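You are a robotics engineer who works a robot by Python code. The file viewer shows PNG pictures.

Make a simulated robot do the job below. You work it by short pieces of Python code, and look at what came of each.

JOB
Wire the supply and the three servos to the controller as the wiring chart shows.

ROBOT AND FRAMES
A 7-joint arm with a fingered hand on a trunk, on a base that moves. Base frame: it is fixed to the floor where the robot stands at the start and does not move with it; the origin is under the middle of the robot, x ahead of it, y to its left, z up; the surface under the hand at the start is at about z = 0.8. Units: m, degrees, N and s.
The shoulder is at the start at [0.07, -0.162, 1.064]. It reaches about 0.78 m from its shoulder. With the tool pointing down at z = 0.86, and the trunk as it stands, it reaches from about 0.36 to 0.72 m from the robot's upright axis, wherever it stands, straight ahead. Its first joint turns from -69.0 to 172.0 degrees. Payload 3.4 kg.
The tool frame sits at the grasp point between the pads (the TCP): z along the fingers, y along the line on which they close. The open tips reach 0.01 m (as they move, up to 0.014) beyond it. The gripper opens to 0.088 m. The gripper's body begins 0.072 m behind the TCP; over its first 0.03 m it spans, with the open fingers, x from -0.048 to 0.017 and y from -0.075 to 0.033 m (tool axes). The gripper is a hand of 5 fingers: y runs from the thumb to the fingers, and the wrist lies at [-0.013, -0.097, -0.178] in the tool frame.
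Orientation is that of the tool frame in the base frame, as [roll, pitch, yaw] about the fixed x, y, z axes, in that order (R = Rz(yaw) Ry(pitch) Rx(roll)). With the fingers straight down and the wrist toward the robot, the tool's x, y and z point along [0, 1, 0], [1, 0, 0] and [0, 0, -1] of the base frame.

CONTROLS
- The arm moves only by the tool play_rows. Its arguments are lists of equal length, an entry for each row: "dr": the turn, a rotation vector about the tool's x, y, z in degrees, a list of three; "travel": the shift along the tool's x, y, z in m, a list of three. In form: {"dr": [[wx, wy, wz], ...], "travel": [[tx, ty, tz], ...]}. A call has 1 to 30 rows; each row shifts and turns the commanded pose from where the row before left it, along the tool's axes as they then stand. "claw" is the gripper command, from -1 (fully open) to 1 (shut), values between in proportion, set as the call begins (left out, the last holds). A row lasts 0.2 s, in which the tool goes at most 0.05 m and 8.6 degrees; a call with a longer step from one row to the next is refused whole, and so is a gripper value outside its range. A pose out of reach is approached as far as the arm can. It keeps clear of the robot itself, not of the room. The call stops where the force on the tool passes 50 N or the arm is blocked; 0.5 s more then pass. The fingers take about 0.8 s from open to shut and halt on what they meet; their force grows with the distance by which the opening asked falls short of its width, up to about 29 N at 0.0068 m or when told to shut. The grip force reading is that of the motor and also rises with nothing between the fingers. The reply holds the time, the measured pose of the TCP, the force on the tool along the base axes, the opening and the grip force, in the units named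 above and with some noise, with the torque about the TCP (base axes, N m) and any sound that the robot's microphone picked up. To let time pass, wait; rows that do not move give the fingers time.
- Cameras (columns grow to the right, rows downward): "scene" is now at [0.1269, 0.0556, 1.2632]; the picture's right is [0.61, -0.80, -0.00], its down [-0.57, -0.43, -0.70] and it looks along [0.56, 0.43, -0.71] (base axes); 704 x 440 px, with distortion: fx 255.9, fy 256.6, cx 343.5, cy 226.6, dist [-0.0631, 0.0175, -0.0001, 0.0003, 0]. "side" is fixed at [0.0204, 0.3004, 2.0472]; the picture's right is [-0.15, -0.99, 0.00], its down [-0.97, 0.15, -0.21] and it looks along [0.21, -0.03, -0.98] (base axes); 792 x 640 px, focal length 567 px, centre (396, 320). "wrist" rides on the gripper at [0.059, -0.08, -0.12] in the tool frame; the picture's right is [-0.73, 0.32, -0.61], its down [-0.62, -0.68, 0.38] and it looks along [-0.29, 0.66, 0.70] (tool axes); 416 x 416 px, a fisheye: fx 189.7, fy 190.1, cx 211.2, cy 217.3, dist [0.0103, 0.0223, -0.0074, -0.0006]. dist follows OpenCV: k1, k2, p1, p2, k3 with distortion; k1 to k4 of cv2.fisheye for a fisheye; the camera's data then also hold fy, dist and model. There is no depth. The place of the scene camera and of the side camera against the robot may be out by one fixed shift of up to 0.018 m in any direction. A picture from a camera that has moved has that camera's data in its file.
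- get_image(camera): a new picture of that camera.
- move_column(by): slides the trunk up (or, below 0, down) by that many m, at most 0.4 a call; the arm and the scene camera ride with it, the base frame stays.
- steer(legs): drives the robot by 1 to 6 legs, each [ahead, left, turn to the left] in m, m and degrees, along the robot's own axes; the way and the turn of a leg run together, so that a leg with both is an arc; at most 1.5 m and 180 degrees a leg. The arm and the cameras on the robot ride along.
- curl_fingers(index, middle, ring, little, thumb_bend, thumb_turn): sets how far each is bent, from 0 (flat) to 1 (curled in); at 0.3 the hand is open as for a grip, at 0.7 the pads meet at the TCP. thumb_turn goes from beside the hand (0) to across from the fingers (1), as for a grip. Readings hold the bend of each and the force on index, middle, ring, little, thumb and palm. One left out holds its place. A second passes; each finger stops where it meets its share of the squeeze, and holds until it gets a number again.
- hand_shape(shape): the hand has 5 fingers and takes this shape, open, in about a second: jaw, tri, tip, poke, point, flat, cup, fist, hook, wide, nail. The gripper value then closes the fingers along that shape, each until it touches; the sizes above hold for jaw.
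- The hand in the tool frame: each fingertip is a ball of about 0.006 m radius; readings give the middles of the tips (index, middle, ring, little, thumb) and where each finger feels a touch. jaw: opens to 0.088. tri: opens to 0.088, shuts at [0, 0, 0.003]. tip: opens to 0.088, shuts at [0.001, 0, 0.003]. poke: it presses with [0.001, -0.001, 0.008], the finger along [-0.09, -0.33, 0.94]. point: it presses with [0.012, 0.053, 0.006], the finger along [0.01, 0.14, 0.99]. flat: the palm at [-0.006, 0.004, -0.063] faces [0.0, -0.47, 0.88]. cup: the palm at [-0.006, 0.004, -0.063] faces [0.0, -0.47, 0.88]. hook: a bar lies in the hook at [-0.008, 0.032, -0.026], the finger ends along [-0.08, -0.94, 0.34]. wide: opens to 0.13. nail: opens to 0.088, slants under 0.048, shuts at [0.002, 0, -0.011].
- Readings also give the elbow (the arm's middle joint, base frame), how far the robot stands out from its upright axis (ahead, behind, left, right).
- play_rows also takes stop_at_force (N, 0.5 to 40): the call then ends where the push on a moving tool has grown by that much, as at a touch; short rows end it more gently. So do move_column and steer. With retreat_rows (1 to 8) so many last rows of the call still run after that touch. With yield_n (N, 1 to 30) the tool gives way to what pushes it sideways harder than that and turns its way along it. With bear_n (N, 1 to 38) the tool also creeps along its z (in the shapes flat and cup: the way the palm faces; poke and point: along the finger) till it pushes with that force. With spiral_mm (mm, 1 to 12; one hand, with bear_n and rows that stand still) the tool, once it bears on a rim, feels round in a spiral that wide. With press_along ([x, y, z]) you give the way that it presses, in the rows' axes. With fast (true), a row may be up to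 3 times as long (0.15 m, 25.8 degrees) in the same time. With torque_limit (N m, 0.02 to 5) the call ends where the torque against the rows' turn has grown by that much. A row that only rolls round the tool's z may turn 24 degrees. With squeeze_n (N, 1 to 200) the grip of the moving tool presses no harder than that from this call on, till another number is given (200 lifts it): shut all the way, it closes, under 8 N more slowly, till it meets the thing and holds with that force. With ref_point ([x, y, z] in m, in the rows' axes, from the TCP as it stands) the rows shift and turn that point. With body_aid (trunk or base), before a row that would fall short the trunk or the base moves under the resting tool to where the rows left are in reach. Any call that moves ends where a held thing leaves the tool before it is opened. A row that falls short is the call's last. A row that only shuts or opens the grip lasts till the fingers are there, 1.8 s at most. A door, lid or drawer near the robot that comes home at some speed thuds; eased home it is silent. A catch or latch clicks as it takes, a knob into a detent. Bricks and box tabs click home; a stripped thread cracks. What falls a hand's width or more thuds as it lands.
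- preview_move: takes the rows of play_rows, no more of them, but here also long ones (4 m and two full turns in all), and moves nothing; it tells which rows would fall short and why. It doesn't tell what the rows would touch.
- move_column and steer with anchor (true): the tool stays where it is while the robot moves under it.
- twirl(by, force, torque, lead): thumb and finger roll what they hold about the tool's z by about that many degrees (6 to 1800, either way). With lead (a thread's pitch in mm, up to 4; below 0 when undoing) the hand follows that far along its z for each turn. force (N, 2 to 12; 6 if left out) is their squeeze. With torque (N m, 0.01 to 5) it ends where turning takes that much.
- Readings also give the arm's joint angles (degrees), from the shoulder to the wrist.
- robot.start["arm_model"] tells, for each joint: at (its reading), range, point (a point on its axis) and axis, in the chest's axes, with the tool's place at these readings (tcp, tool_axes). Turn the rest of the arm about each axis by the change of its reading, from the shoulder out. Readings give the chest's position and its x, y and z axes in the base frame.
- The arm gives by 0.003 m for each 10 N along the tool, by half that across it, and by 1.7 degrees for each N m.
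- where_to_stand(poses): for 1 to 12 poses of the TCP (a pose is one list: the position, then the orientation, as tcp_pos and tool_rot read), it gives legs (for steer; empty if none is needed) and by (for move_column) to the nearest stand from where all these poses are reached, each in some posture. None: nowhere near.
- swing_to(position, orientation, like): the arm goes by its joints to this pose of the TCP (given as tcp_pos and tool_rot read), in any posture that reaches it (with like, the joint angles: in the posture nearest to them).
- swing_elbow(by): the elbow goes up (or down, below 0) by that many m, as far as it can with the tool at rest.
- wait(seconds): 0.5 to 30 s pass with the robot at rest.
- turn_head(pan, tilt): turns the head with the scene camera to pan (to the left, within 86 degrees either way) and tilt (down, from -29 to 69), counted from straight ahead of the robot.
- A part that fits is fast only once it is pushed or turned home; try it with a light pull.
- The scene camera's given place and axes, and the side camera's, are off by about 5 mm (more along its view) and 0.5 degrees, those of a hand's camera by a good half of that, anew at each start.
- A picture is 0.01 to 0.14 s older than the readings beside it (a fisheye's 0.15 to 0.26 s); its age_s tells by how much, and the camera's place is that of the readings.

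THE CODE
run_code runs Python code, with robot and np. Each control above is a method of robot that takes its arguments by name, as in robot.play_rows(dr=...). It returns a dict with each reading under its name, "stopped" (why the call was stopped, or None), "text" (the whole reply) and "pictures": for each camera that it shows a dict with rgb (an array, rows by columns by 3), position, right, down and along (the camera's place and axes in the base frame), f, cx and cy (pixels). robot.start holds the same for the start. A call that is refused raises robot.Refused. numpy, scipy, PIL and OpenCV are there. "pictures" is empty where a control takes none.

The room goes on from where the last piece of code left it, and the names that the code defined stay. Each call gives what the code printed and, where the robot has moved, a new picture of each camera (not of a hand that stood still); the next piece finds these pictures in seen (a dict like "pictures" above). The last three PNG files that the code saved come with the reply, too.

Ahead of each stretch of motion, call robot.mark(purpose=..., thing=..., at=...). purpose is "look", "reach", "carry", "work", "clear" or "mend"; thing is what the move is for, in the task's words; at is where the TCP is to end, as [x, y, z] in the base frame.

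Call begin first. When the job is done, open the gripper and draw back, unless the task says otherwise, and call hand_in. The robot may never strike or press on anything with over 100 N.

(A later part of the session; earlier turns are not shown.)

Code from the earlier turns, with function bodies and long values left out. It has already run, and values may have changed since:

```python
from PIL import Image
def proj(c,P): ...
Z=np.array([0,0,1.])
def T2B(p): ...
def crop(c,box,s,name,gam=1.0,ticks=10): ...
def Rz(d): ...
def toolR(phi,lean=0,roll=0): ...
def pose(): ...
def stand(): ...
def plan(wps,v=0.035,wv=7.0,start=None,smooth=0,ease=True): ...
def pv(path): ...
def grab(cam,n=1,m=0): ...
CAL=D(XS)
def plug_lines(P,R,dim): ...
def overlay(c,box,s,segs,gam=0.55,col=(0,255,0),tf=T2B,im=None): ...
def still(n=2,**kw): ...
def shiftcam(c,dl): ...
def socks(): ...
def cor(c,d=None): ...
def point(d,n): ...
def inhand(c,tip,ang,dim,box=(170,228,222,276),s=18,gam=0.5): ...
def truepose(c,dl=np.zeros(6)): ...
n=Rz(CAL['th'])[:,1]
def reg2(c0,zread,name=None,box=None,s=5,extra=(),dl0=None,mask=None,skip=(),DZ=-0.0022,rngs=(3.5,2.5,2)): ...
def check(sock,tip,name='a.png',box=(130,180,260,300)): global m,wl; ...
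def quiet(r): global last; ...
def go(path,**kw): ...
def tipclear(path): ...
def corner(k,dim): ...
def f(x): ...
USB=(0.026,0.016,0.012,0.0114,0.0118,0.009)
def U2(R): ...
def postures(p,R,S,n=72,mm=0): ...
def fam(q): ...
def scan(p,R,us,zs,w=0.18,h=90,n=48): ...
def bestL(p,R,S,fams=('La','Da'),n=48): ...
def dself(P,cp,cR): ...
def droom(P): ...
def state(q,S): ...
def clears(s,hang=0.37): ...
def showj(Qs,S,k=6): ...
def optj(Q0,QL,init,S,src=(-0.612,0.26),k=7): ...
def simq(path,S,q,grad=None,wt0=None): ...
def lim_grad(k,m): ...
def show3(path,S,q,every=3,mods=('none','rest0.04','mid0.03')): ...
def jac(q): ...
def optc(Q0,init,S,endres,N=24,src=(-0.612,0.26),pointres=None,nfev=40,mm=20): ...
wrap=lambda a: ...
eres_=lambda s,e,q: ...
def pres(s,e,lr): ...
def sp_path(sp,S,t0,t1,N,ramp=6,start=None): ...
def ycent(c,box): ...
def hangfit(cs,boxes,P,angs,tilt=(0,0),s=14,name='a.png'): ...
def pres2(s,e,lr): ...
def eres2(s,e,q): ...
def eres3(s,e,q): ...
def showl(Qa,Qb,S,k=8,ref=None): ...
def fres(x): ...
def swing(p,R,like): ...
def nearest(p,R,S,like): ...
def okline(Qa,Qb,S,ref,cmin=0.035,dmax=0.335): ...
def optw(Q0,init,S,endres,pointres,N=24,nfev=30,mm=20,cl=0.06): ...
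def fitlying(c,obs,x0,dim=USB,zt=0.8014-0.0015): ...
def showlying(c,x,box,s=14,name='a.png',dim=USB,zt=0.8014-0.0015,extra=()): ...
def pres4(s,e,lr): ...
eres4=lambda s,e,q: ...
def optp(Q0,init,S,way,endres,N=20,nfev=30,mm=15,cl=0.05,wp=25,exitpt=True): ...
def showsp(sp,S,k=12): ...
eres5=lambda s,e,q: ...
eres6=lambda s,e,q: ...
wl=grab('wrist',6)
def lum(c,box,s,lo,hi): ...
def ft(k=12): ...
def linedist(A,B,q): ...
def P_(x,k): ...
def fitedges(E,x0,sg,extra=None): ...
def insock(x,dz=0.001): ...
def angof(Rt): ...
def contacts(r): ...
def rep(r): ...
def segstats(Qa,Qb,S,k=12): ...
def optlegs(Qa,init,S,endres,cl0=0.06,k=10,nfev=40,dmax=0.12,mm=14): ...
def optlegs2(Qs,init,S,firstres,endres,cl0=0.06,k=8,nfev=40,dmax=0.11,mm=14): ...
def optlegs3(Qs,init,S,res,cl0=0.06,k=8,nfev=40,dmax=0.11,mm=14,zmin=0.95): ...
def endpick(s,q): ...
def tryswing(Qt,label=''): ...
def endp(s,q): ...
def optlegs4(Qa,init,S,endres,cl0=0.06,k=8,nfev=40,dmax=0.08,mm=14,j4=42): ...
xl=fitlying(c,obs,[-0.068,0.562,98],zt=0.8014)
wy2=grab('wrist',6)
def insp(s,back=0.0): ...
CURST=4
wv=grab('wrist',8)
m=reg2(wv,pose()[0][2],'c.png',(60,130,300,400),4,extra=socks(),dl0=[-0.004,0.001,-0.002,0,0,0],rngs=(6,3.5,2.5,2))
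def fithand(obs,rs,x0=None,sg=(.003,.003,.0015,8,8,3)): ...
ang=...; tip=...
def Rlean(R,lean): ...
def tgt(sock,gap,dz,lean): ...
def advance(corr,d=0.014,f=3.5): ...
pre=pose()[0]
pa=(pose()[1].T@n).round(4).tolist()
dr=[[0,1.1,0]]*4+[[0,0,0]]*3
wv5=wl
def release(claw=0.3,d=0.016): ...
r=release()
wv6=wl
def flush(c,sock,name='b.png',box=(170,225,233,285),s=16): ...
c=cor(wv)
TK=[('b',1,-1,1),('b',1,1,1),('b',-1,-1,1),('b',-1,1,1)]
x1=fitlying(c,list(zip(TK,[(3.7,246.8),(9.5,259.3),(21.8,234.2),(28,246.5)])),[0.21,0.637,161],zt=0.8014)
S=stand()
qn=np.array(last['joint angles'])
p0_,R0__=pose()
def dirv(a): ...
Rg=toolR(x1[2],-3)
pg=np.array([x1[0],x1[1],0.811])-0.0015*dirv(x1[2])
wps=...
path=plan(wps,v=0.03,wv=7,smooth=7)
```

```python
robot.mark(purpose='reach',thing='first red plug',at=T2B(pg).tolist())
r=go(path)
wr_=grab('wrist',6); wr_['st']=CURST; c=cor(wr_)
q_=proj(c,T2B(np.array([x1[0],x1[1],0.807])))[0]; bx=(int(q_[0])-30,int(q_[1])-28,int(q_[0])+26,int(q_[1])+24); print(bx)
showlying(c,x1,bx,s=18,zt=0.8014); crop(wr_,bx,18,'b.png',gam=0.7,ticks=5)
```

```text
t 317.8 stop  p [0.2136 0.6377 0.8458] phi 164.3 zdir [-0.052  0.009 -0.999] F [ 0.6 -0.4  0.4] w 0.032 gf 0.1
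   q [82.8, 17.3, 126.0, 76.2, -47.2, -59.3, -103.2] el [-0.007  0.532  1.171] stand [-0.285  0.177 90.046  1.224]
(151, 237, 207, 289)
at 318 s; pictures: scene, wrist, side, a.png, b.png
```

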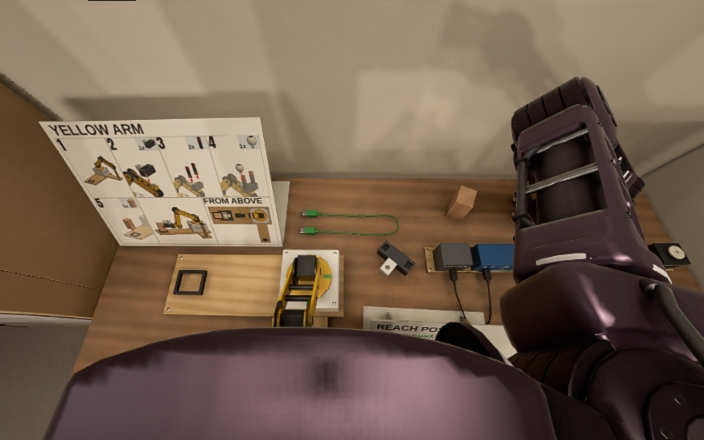

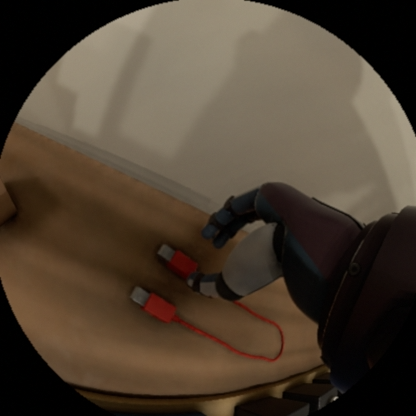

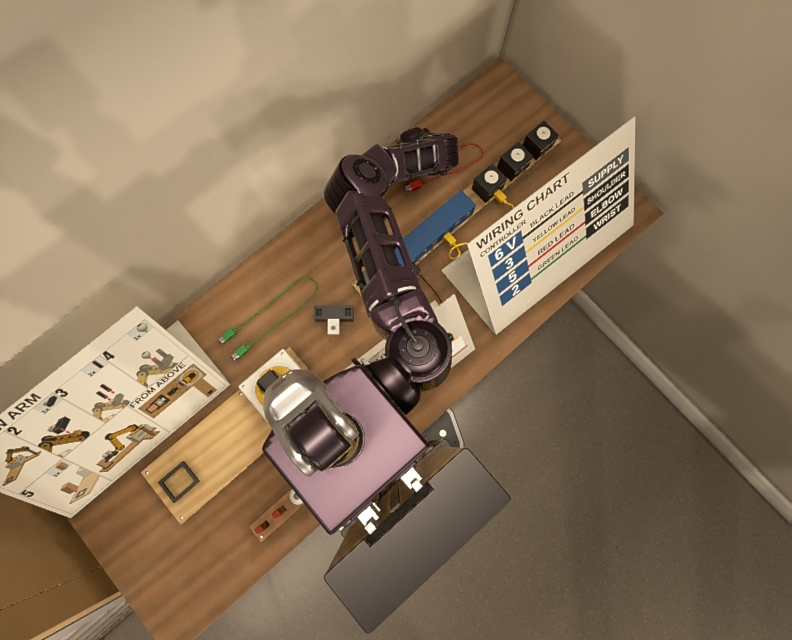

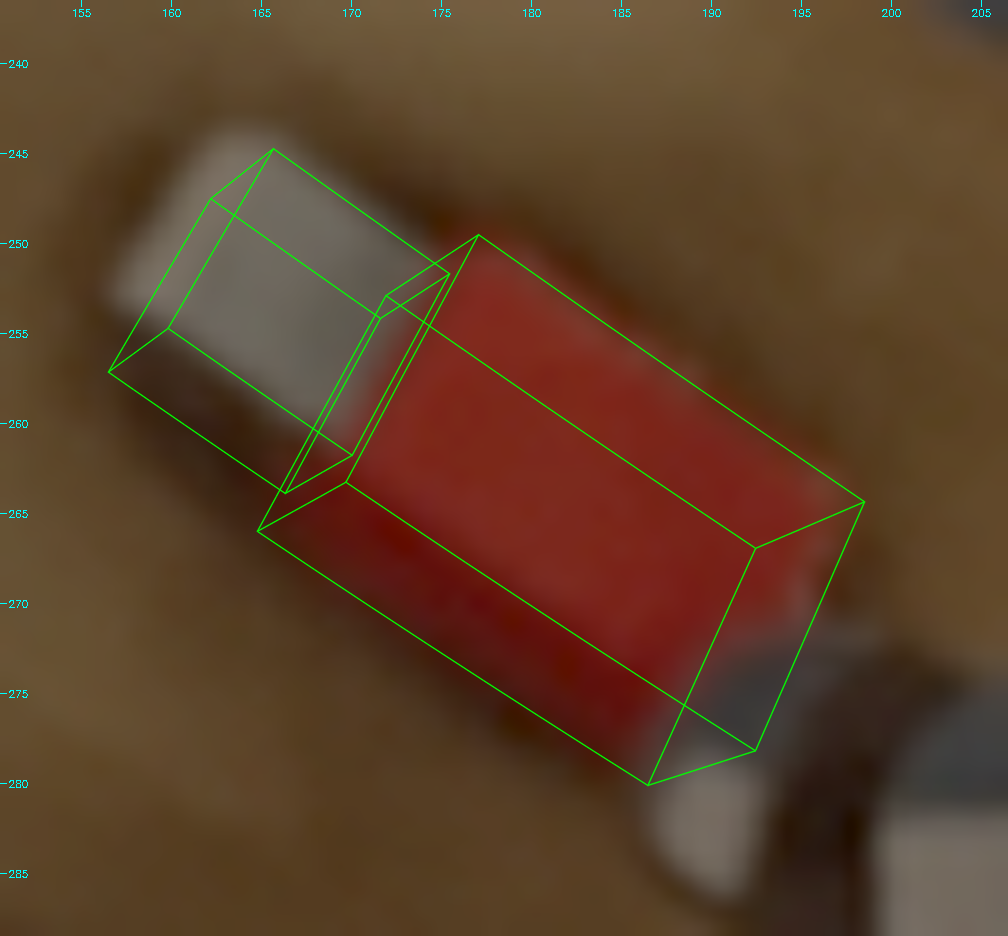

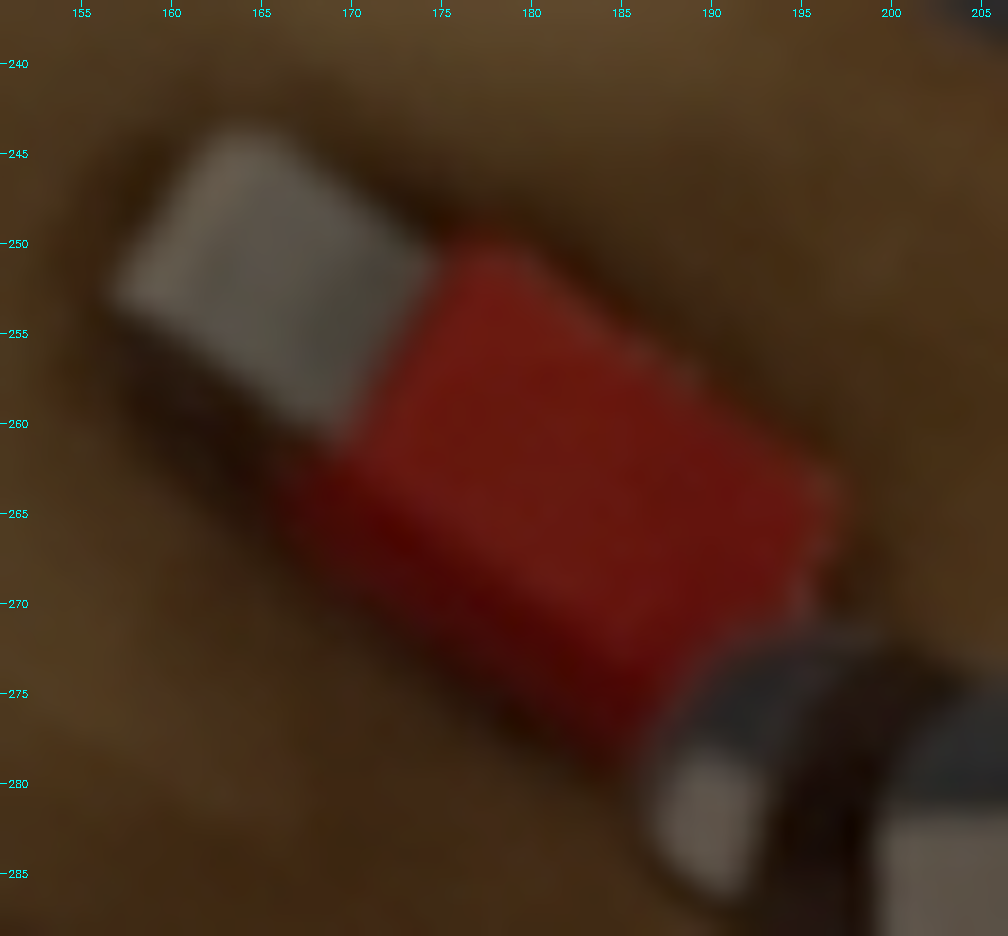

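```python
x1=fitlying(c,list(zip(TK[:3],[(177,248.8),(169.6,262.5),(198,263.4)])),x1,zt=0.8014)
def descend(c0,x,lean=-3,xc=0.0017,z=0.8110):
    pt=truepose(c0)[0]; p,R=pose(); d=np.array([x[0],x[1],0])-xc*dirv(x[2])-pt*[1,1,0]
    zr=(p[2]+pt[2])/2; pg=p+d+Z*(z-zr); Rg=toolR(x[2],lean); print('shift',(d*1000).round(1))
    path=plan([(pg+Z*0.012,Rg)],v=0.014,wv=4)+[(pg+Z*0.004,Rg),(pg,Rg)]
    return go(path)
r=descend(wr_,[x1[0],x1[1],164.0])
wr2_=grab('wrist',6); wr2_['st']=CURST
tip=np.array([0.026,0,0.0042]); ang=np.array([0,-3,0.])
Image.fromarray(inhand(wr2_,tip,ang,USB,box=(168,225,228,285),s=16,gam=0.5)).save('a.png')
```

```text
plug [  0.2118   0.6374 164.415 ] res [-0.2 -0.1 -0.1 -0.   0.3  0.1]
shift [-1.6 -0.5  0. ]
t 319.0 stop  p [0.2123 0.6374 0.8101] phi 163.7 zdir [-0.05   0.02  -0.999] F [1.3 1.2 1.2] w 0.0322 gf 0.1
   q [76.3, 17.5, 127.4, 70.9, -42.0, -57.7, -102.5] el [-0.008  0.525  1.14 ] stand [-0.283  0.177 90.046  1.225]
at 319 s; pictures: scene, wrist, side, a.png
```

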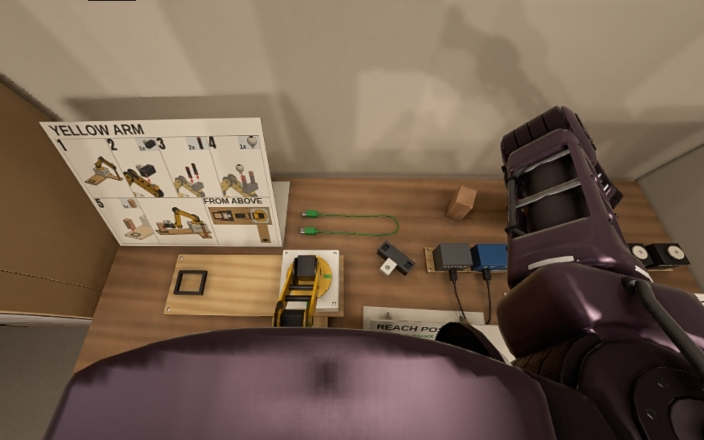

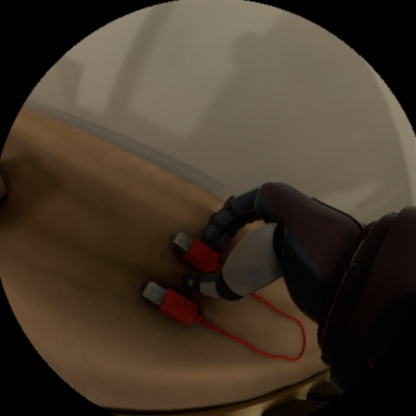

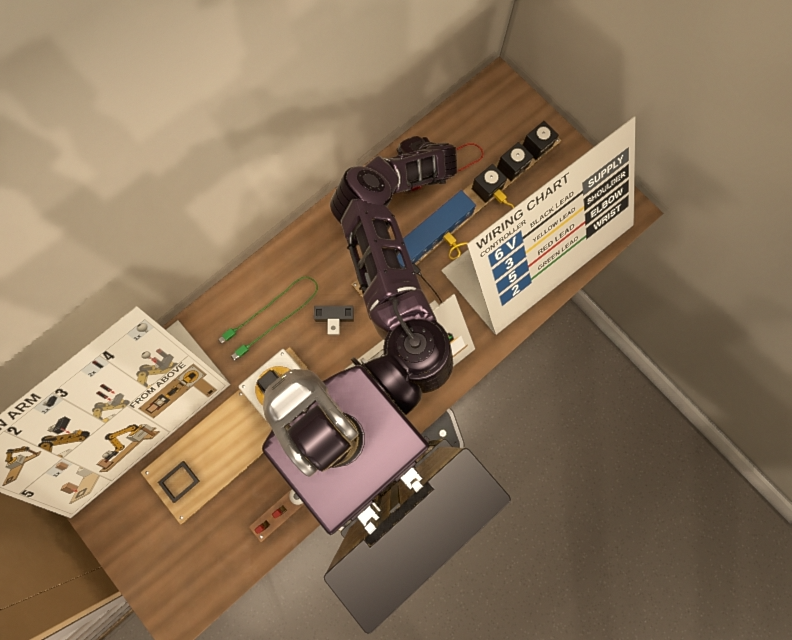

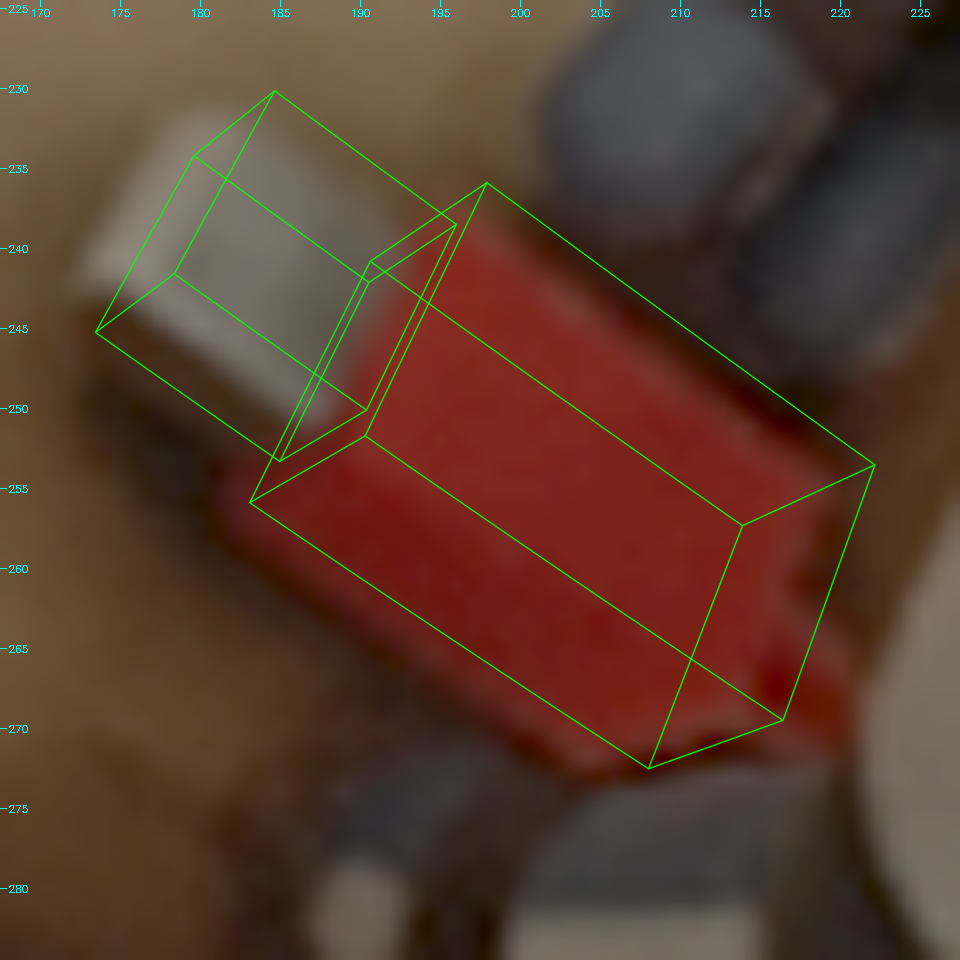

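```python
c=cor(wr2_); print(truepose(wr2_)[0],pose()[0],last['finger forces'])
ob=[(('b',1,-1,1),(196.2,236.8)),(('b',1,1,1),(188.6,252.5)),(('b',1,1,-1),(180.8,255.8)),(('b',-1,-1,1),(219.8,254)),(('b',-1,1,-1),(205,273.2))]
for zt in (0.799,0.8002,0.8014,0.8026):
    xx=fitlying(c,ob,x1,zt=zt); pt,Rt=truepose(wr2_); print('    in tool',(Rt.T@(np.array([xx[0],xx[1],zt+0.006])-pt)*1000).round(1))
c=cor(wy2); pt,Rt=truepose(wy2); print(pt)
xx=fitlying(c,[(('b',1,-1,1),(196.5,237.3)),(('b',1,1,1),(189,253)),(('b',1,1,-1),(181.3,256.7)),(('b',-1,-1,1),(219.7,255)),(('b',-1,1,-1),(205.5,273.7))],xl,zt=0.8014);  print('    in tool',(Rt.T@(np.array([xx[0],xx[1],0.8074])-pt)*1000).round(1))
```

```text
[0.2118 0.6377 0.8118] [0.2123 0.6374 0.8101] [0.0, 1.4, 0.0, 0.0, 0.1, 0.1]
plug [  0.2103   0.6389 162.6136] res [-0.2  0.  -0.5 -0.5  0.4  0.3 -0.2  0.5  0.5 -0.3]
    in tool [1.4 0.7 6.9]
plug [  0.2097   0.6384 162.707 ] res [-0.2 -0.2 -0.5 -0.5  0.3  0.4 -0.   0.5  0.6 -0.2]
    in tool [1.9 0.  5.7]
plug [  0.209    0.6378 162.8022] res [-0.3 -0.3 -0.6 -0.5  0.1  0.4  0.2  0.4  0.7 -0. ]
    in tool [ 2.4 -0.7  4.6]
plug [  0.2084   0.6372 162.8993] res [-0.3 -0.5 -0.7 -0.5  0.   0.4  0.4  0.4  0.8  0.1]
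    in tool [ 2.9 -1.4  3.4]
[-0.0639  0.5585  0.8122]
plug [-0.065   0.5604 97.5341] res [ 0.1 -0.1 -0.   0.1 -0.1  0.1  0.2  0.1 -0.1 -0.2]
    in tool [ 2.  -0.9  4.8]
at 319 s; pictures: none, as the robot has not moved
```

```python
p,R=pose()
r=go([(p,R),(p+R@np.array([0.0013,-0.0005,0])+Z*0.0004,R)])
r=still(1,claw=1,squeeze_n=12); rep(r); print(r.get('touch'))
wr3_=grab('wrist',6); wr3_['st']=CURST
tip=np.array([0.026,-0.001,0.0042]); ang=np.array([0,-3,0.])
Image.fromarray(inhand(wr3_,tip,ang,USB,box=(168,225,228,285),s=16,gam=0.5)).save('a.png')
```

```text
t 319.5 stop  p [0.2109 0.6377 0.8106] phi 163.7 zdir [-0.049  0.018 -0.999] F [-0.2  0.   0.2] w 0.0322 gf 0.1
   q [76.4, 17.2, 127.4, 71.5, -41.8, -57.8, -102.8] el [-0.011  0.525  1.144] stand [-0.283  0.177 90.046  1.225]
t 320.8 stop None p [0.2111 0.6376 0.8106] phi 163.7 zdir [-0.049  0.018 -0.999] F [-0.8 -1.4  0.1] w 0.0146 gf 11.7
   q [76.4, 17.3, 127.4, 71.4, -41.9, -57.8, -102.7] el [-0.011  0.525  1.144] stand [-0.283  0.177 90.046  1.225]
    [] T [-0.03 -0.04  0.  ] [[0.0067, 0.0131, 0.0029], [-0.0071, 0.0114, 0.003], [-0.0004, -0.0132, 0.002]] [0.7, 1.8, 0.0, 0.0, 2.5, 0.1] mF [-0.   0.2  0.4]
[[0.0084, 0.0083, 0.0031], [-0.0071, 0.0078, 0.0029], None, None, [0.0004, -0.0071, 0.0016]]
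at 321 s; pictures: scene, wrist, side, a.png
```

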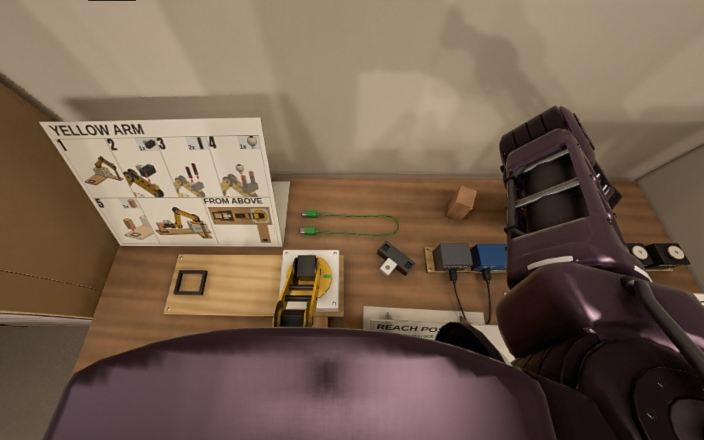

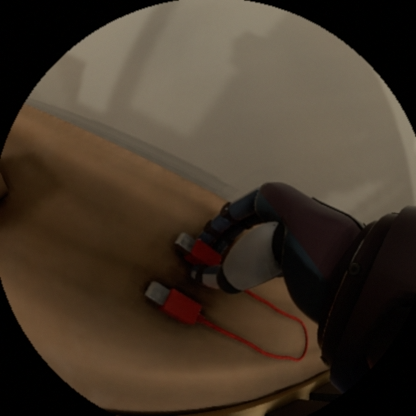

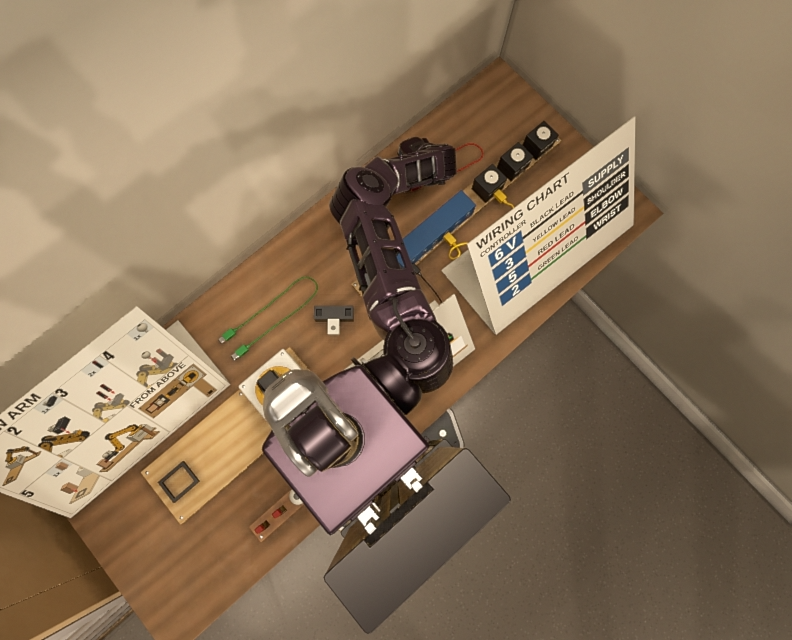

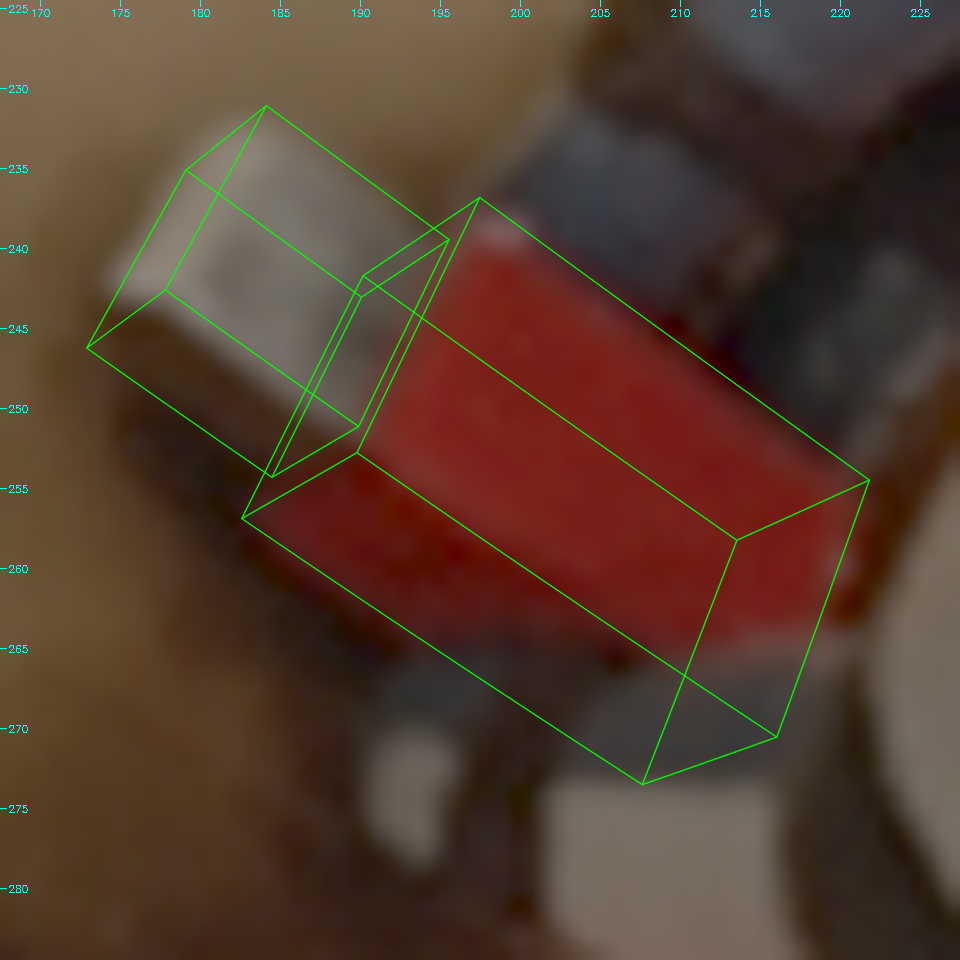

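```python
r=still(2); rep(r)
if r['finger forces'][4]<7: r=still(3); rep(r)
S=stand(); qn=np.array(last['joint angles']); p0_,R0__=pose()
wps=[(p0_+Z*0.03,R0__),(np.array([0.25,0.60,0.895]),toolR(148,0)),(np.array([0.34,0.52,0.918]),toolR(108,2)),(np.array([0.393,0.45,0.915]),toolR(91,4))]
path=plan(wps,v=0.028,wv=6.5,smooth=7); show3(path,S,qn,every=0)
if r['finger forces'][4]>7:
    robot.mark(purpose='carry',thing='first red plug to the ELBOW servo',at=T2B(insp('v2')).tolist())
    r=go(path); rep(r)
    wv=grab('wrist',8); wv['st']=CURST
    Image.fromarray(inhand(wv,tip,ang,USB,box=(168,225,228,285),s=16,gam=0.5)).save('a.png')
    crop(wv,(168,225,228,285),16,'b.png',gam=0.5,ticks=5)
    m=reg2(wv,pose()[0][2],'c.png',(60,130,300,400),4,extra=socks(),dl0=m['dl'],rngs=(5,3.5,2.5,2))
```

```text
t 321.6 stop None p [0.211  0.6377 0.8106] phi 163.7 zdir [-0.049  0.018 -0.999] F [ 0.5 -1.3 -0.1] w 0.0133 gf 11.6
   q [76.4, 17.2, 127.4, 71.4, -41.9, -57.8, -102.7] el [-0.011  0.525  1.144] stand [-0.283  0.177 90.046  1.225]
    [] T [ 0.   -0.04 -0.01] [[0.0067, 0.0131, 0.0029], [-0.0078, 0.0116, 0.0033], [-0.0003, -0.0108, 0.002]] [5.0, 6.2, 0.0, 0.1, 11.1, 0.1] mF [ 0.2  0.2 -0. ]
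none min room 0.056 self 0.167 lead 0.075 0.107 at [13  0 13 13] margin 20 at 0 err 0.000 end [ 95.  35. 123.  77. -83. -21. -36.] [0.08 0.49 1.23]
rest0.04 min room 0.037 self 0.149 lead 0.075 0.107 at [13  7 13 13] margin 13 at 3 err 0.000 end [ 47.  26.  81.  77. -45. -68.  -6.] [0.04 0.44 1.05]
mid0.03 min room 0.056 self 0.165 lead 0.075 0.107 at [13  2 13 13] margin 19 at 1 err 0.000 end [ 74.  27. 105.  77. -67. -44. -25.] [0.04 0.5  1.15]
t 324.9 stop  p [0.3938 0.4501 0.9155] phi 91.4 zdir [ 0.003 -0.07  -0.998] F [ 0.1 -0.3  0.1] w 0.0119 gf 12.3
   q [93.5, 34.6, 121.9, 77.0, -80.4, -22.6, -37.2] el [0.068 0.488 1.229] stand [-0.284  0.178 90.05   1.229]
    [] T [-0.03 -0.03 -0.01] [[0.0067, 0.0131, 0.0029], [-0.0086, 0.011, 0.0035], [0.0002, -0.0124, 0.003]] [4.4, 6.0, 0.0, 0.1, 10.4, 0.1] mF 
reg [-2.8   1.33 -2.96 -0.08 -0.02  0.03] n 130 mad 0.33
at 325 s; pictures: scene, wrist, side, a.png, b.png, c.png
```

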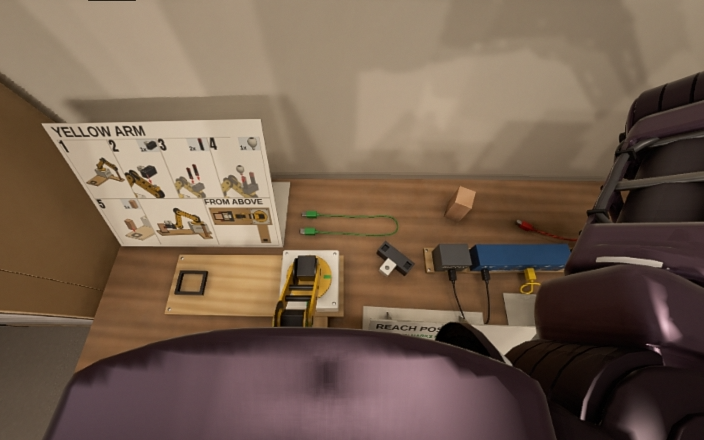

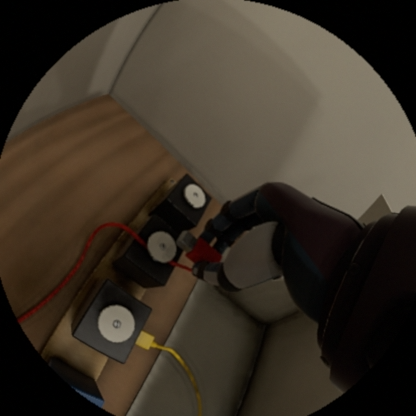

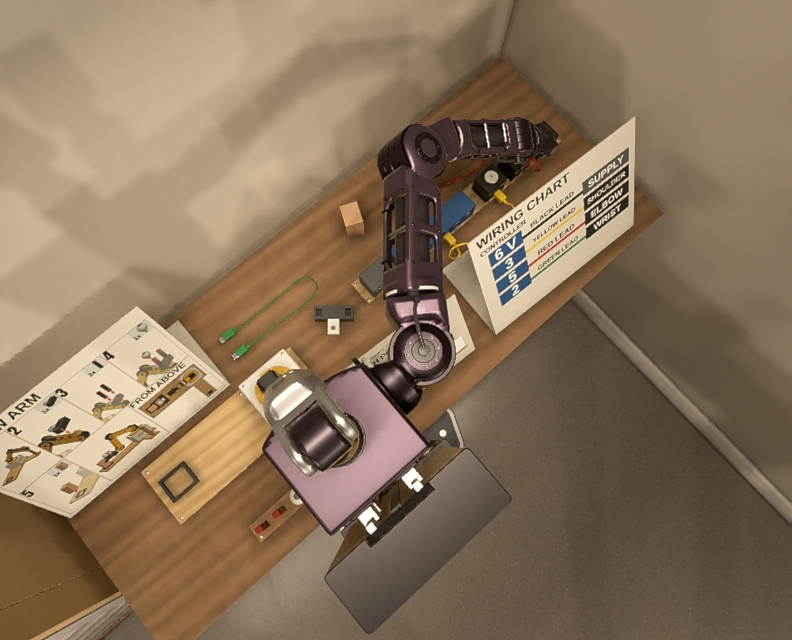

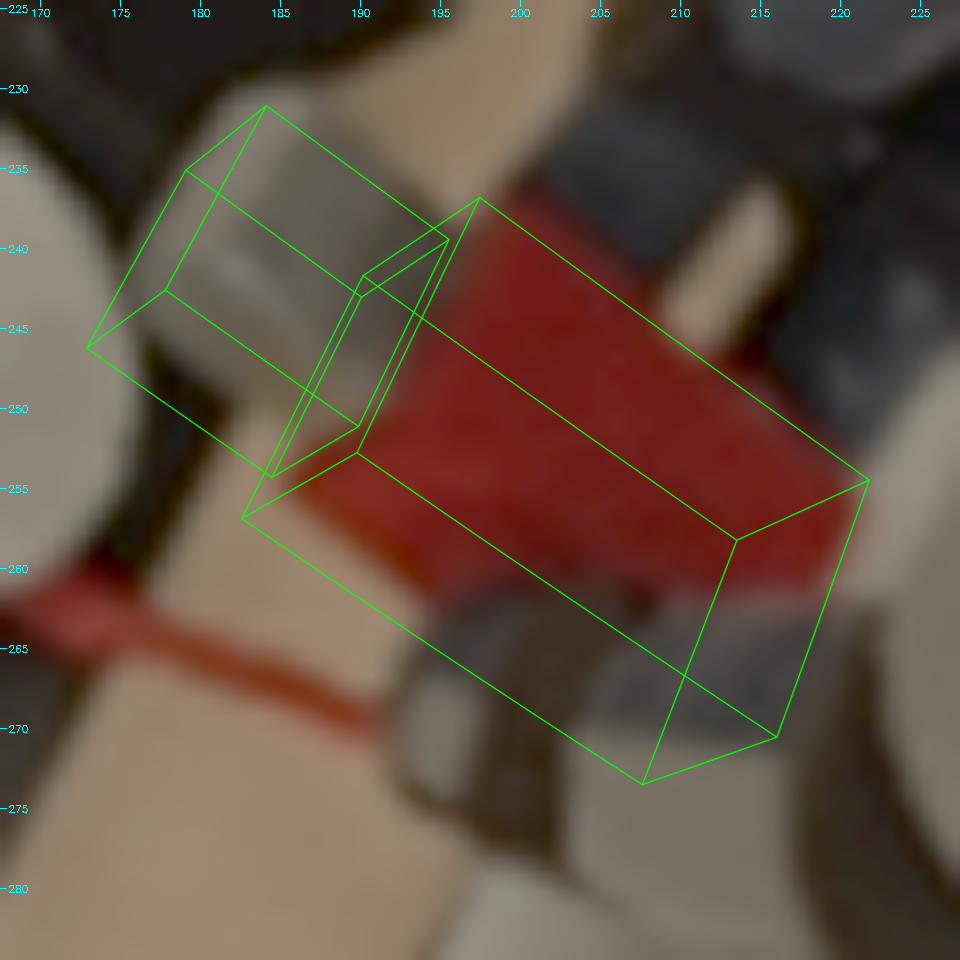

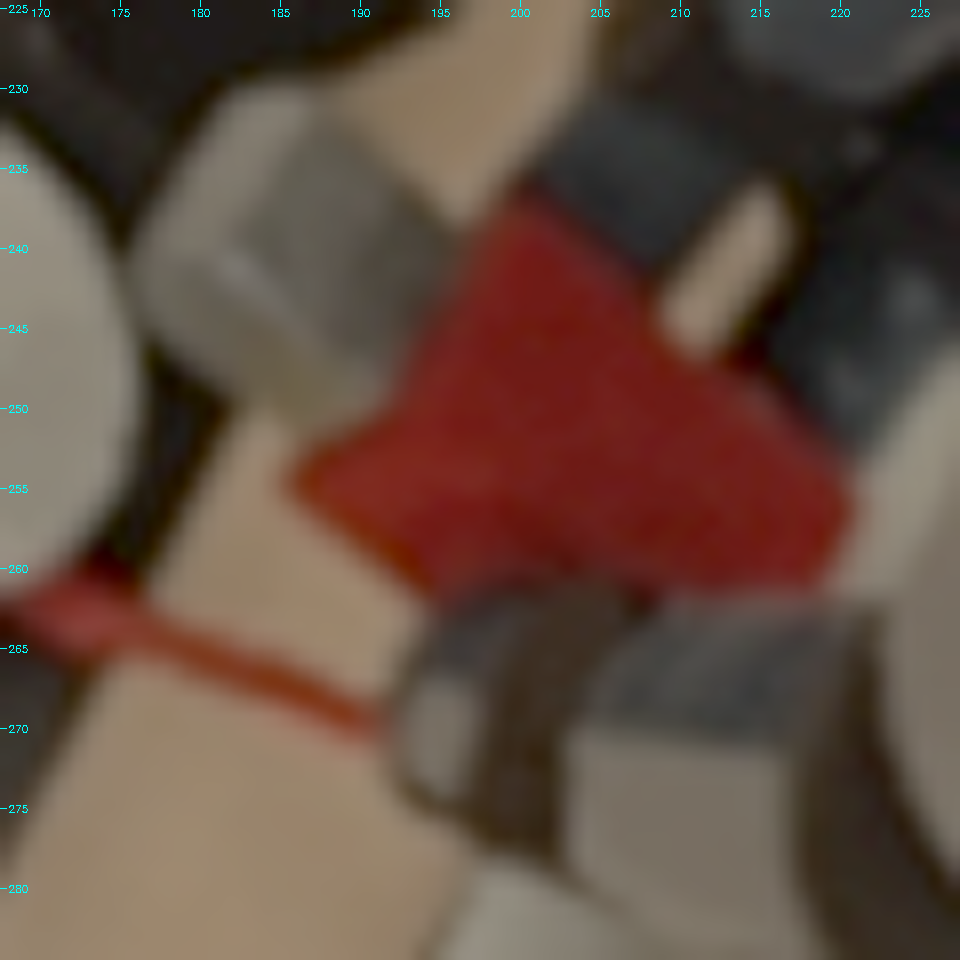

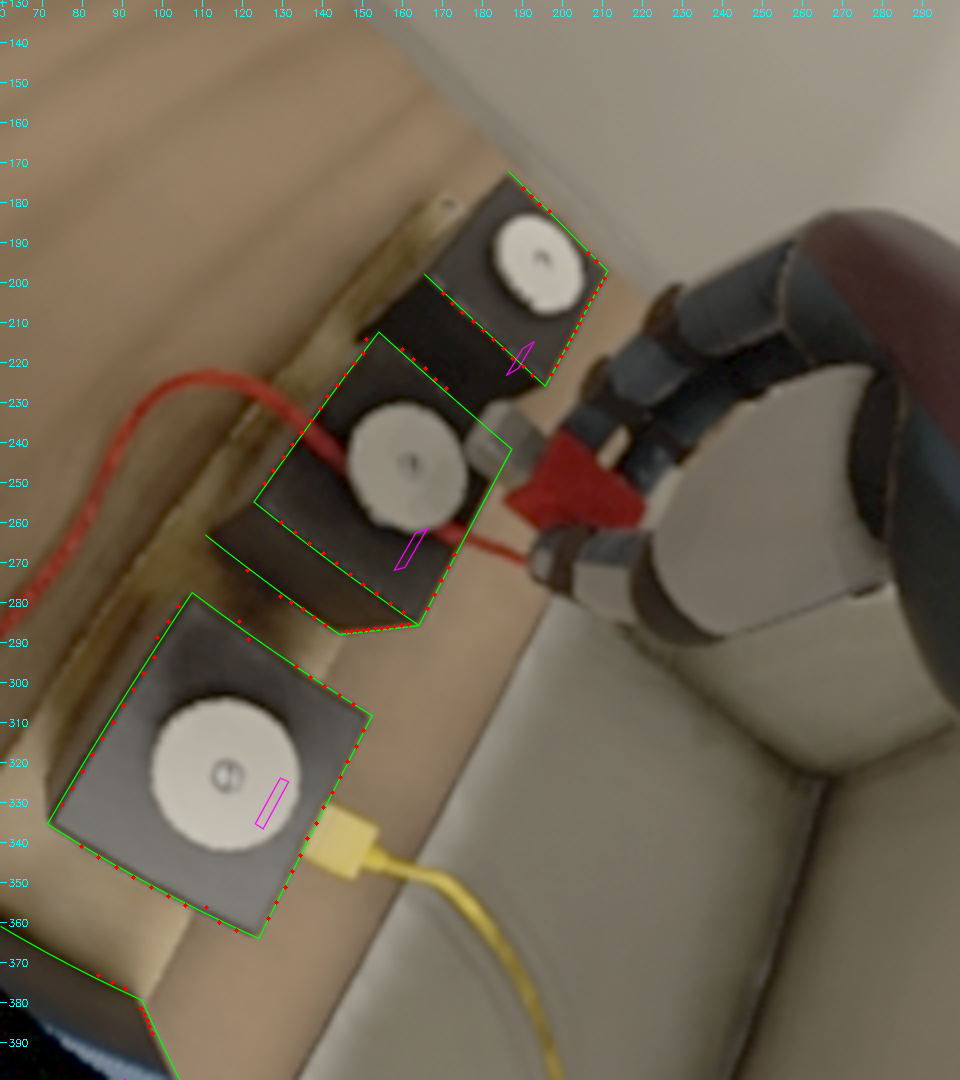

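```python
sd_=grab('side',6); sc=grab('scene',6); sc['st']=CURST
crop(sd_,(400,110,580,230),9,'a.png',gam=0.6)
crop(sc,(495,205,585,255),16,'b.png',gam=0.8)
crop(wv,(0,190,260,360),6,'c.png',gam=0.5)
```

```text
at 325 s; pictures: a.png, b.png, c.png
```

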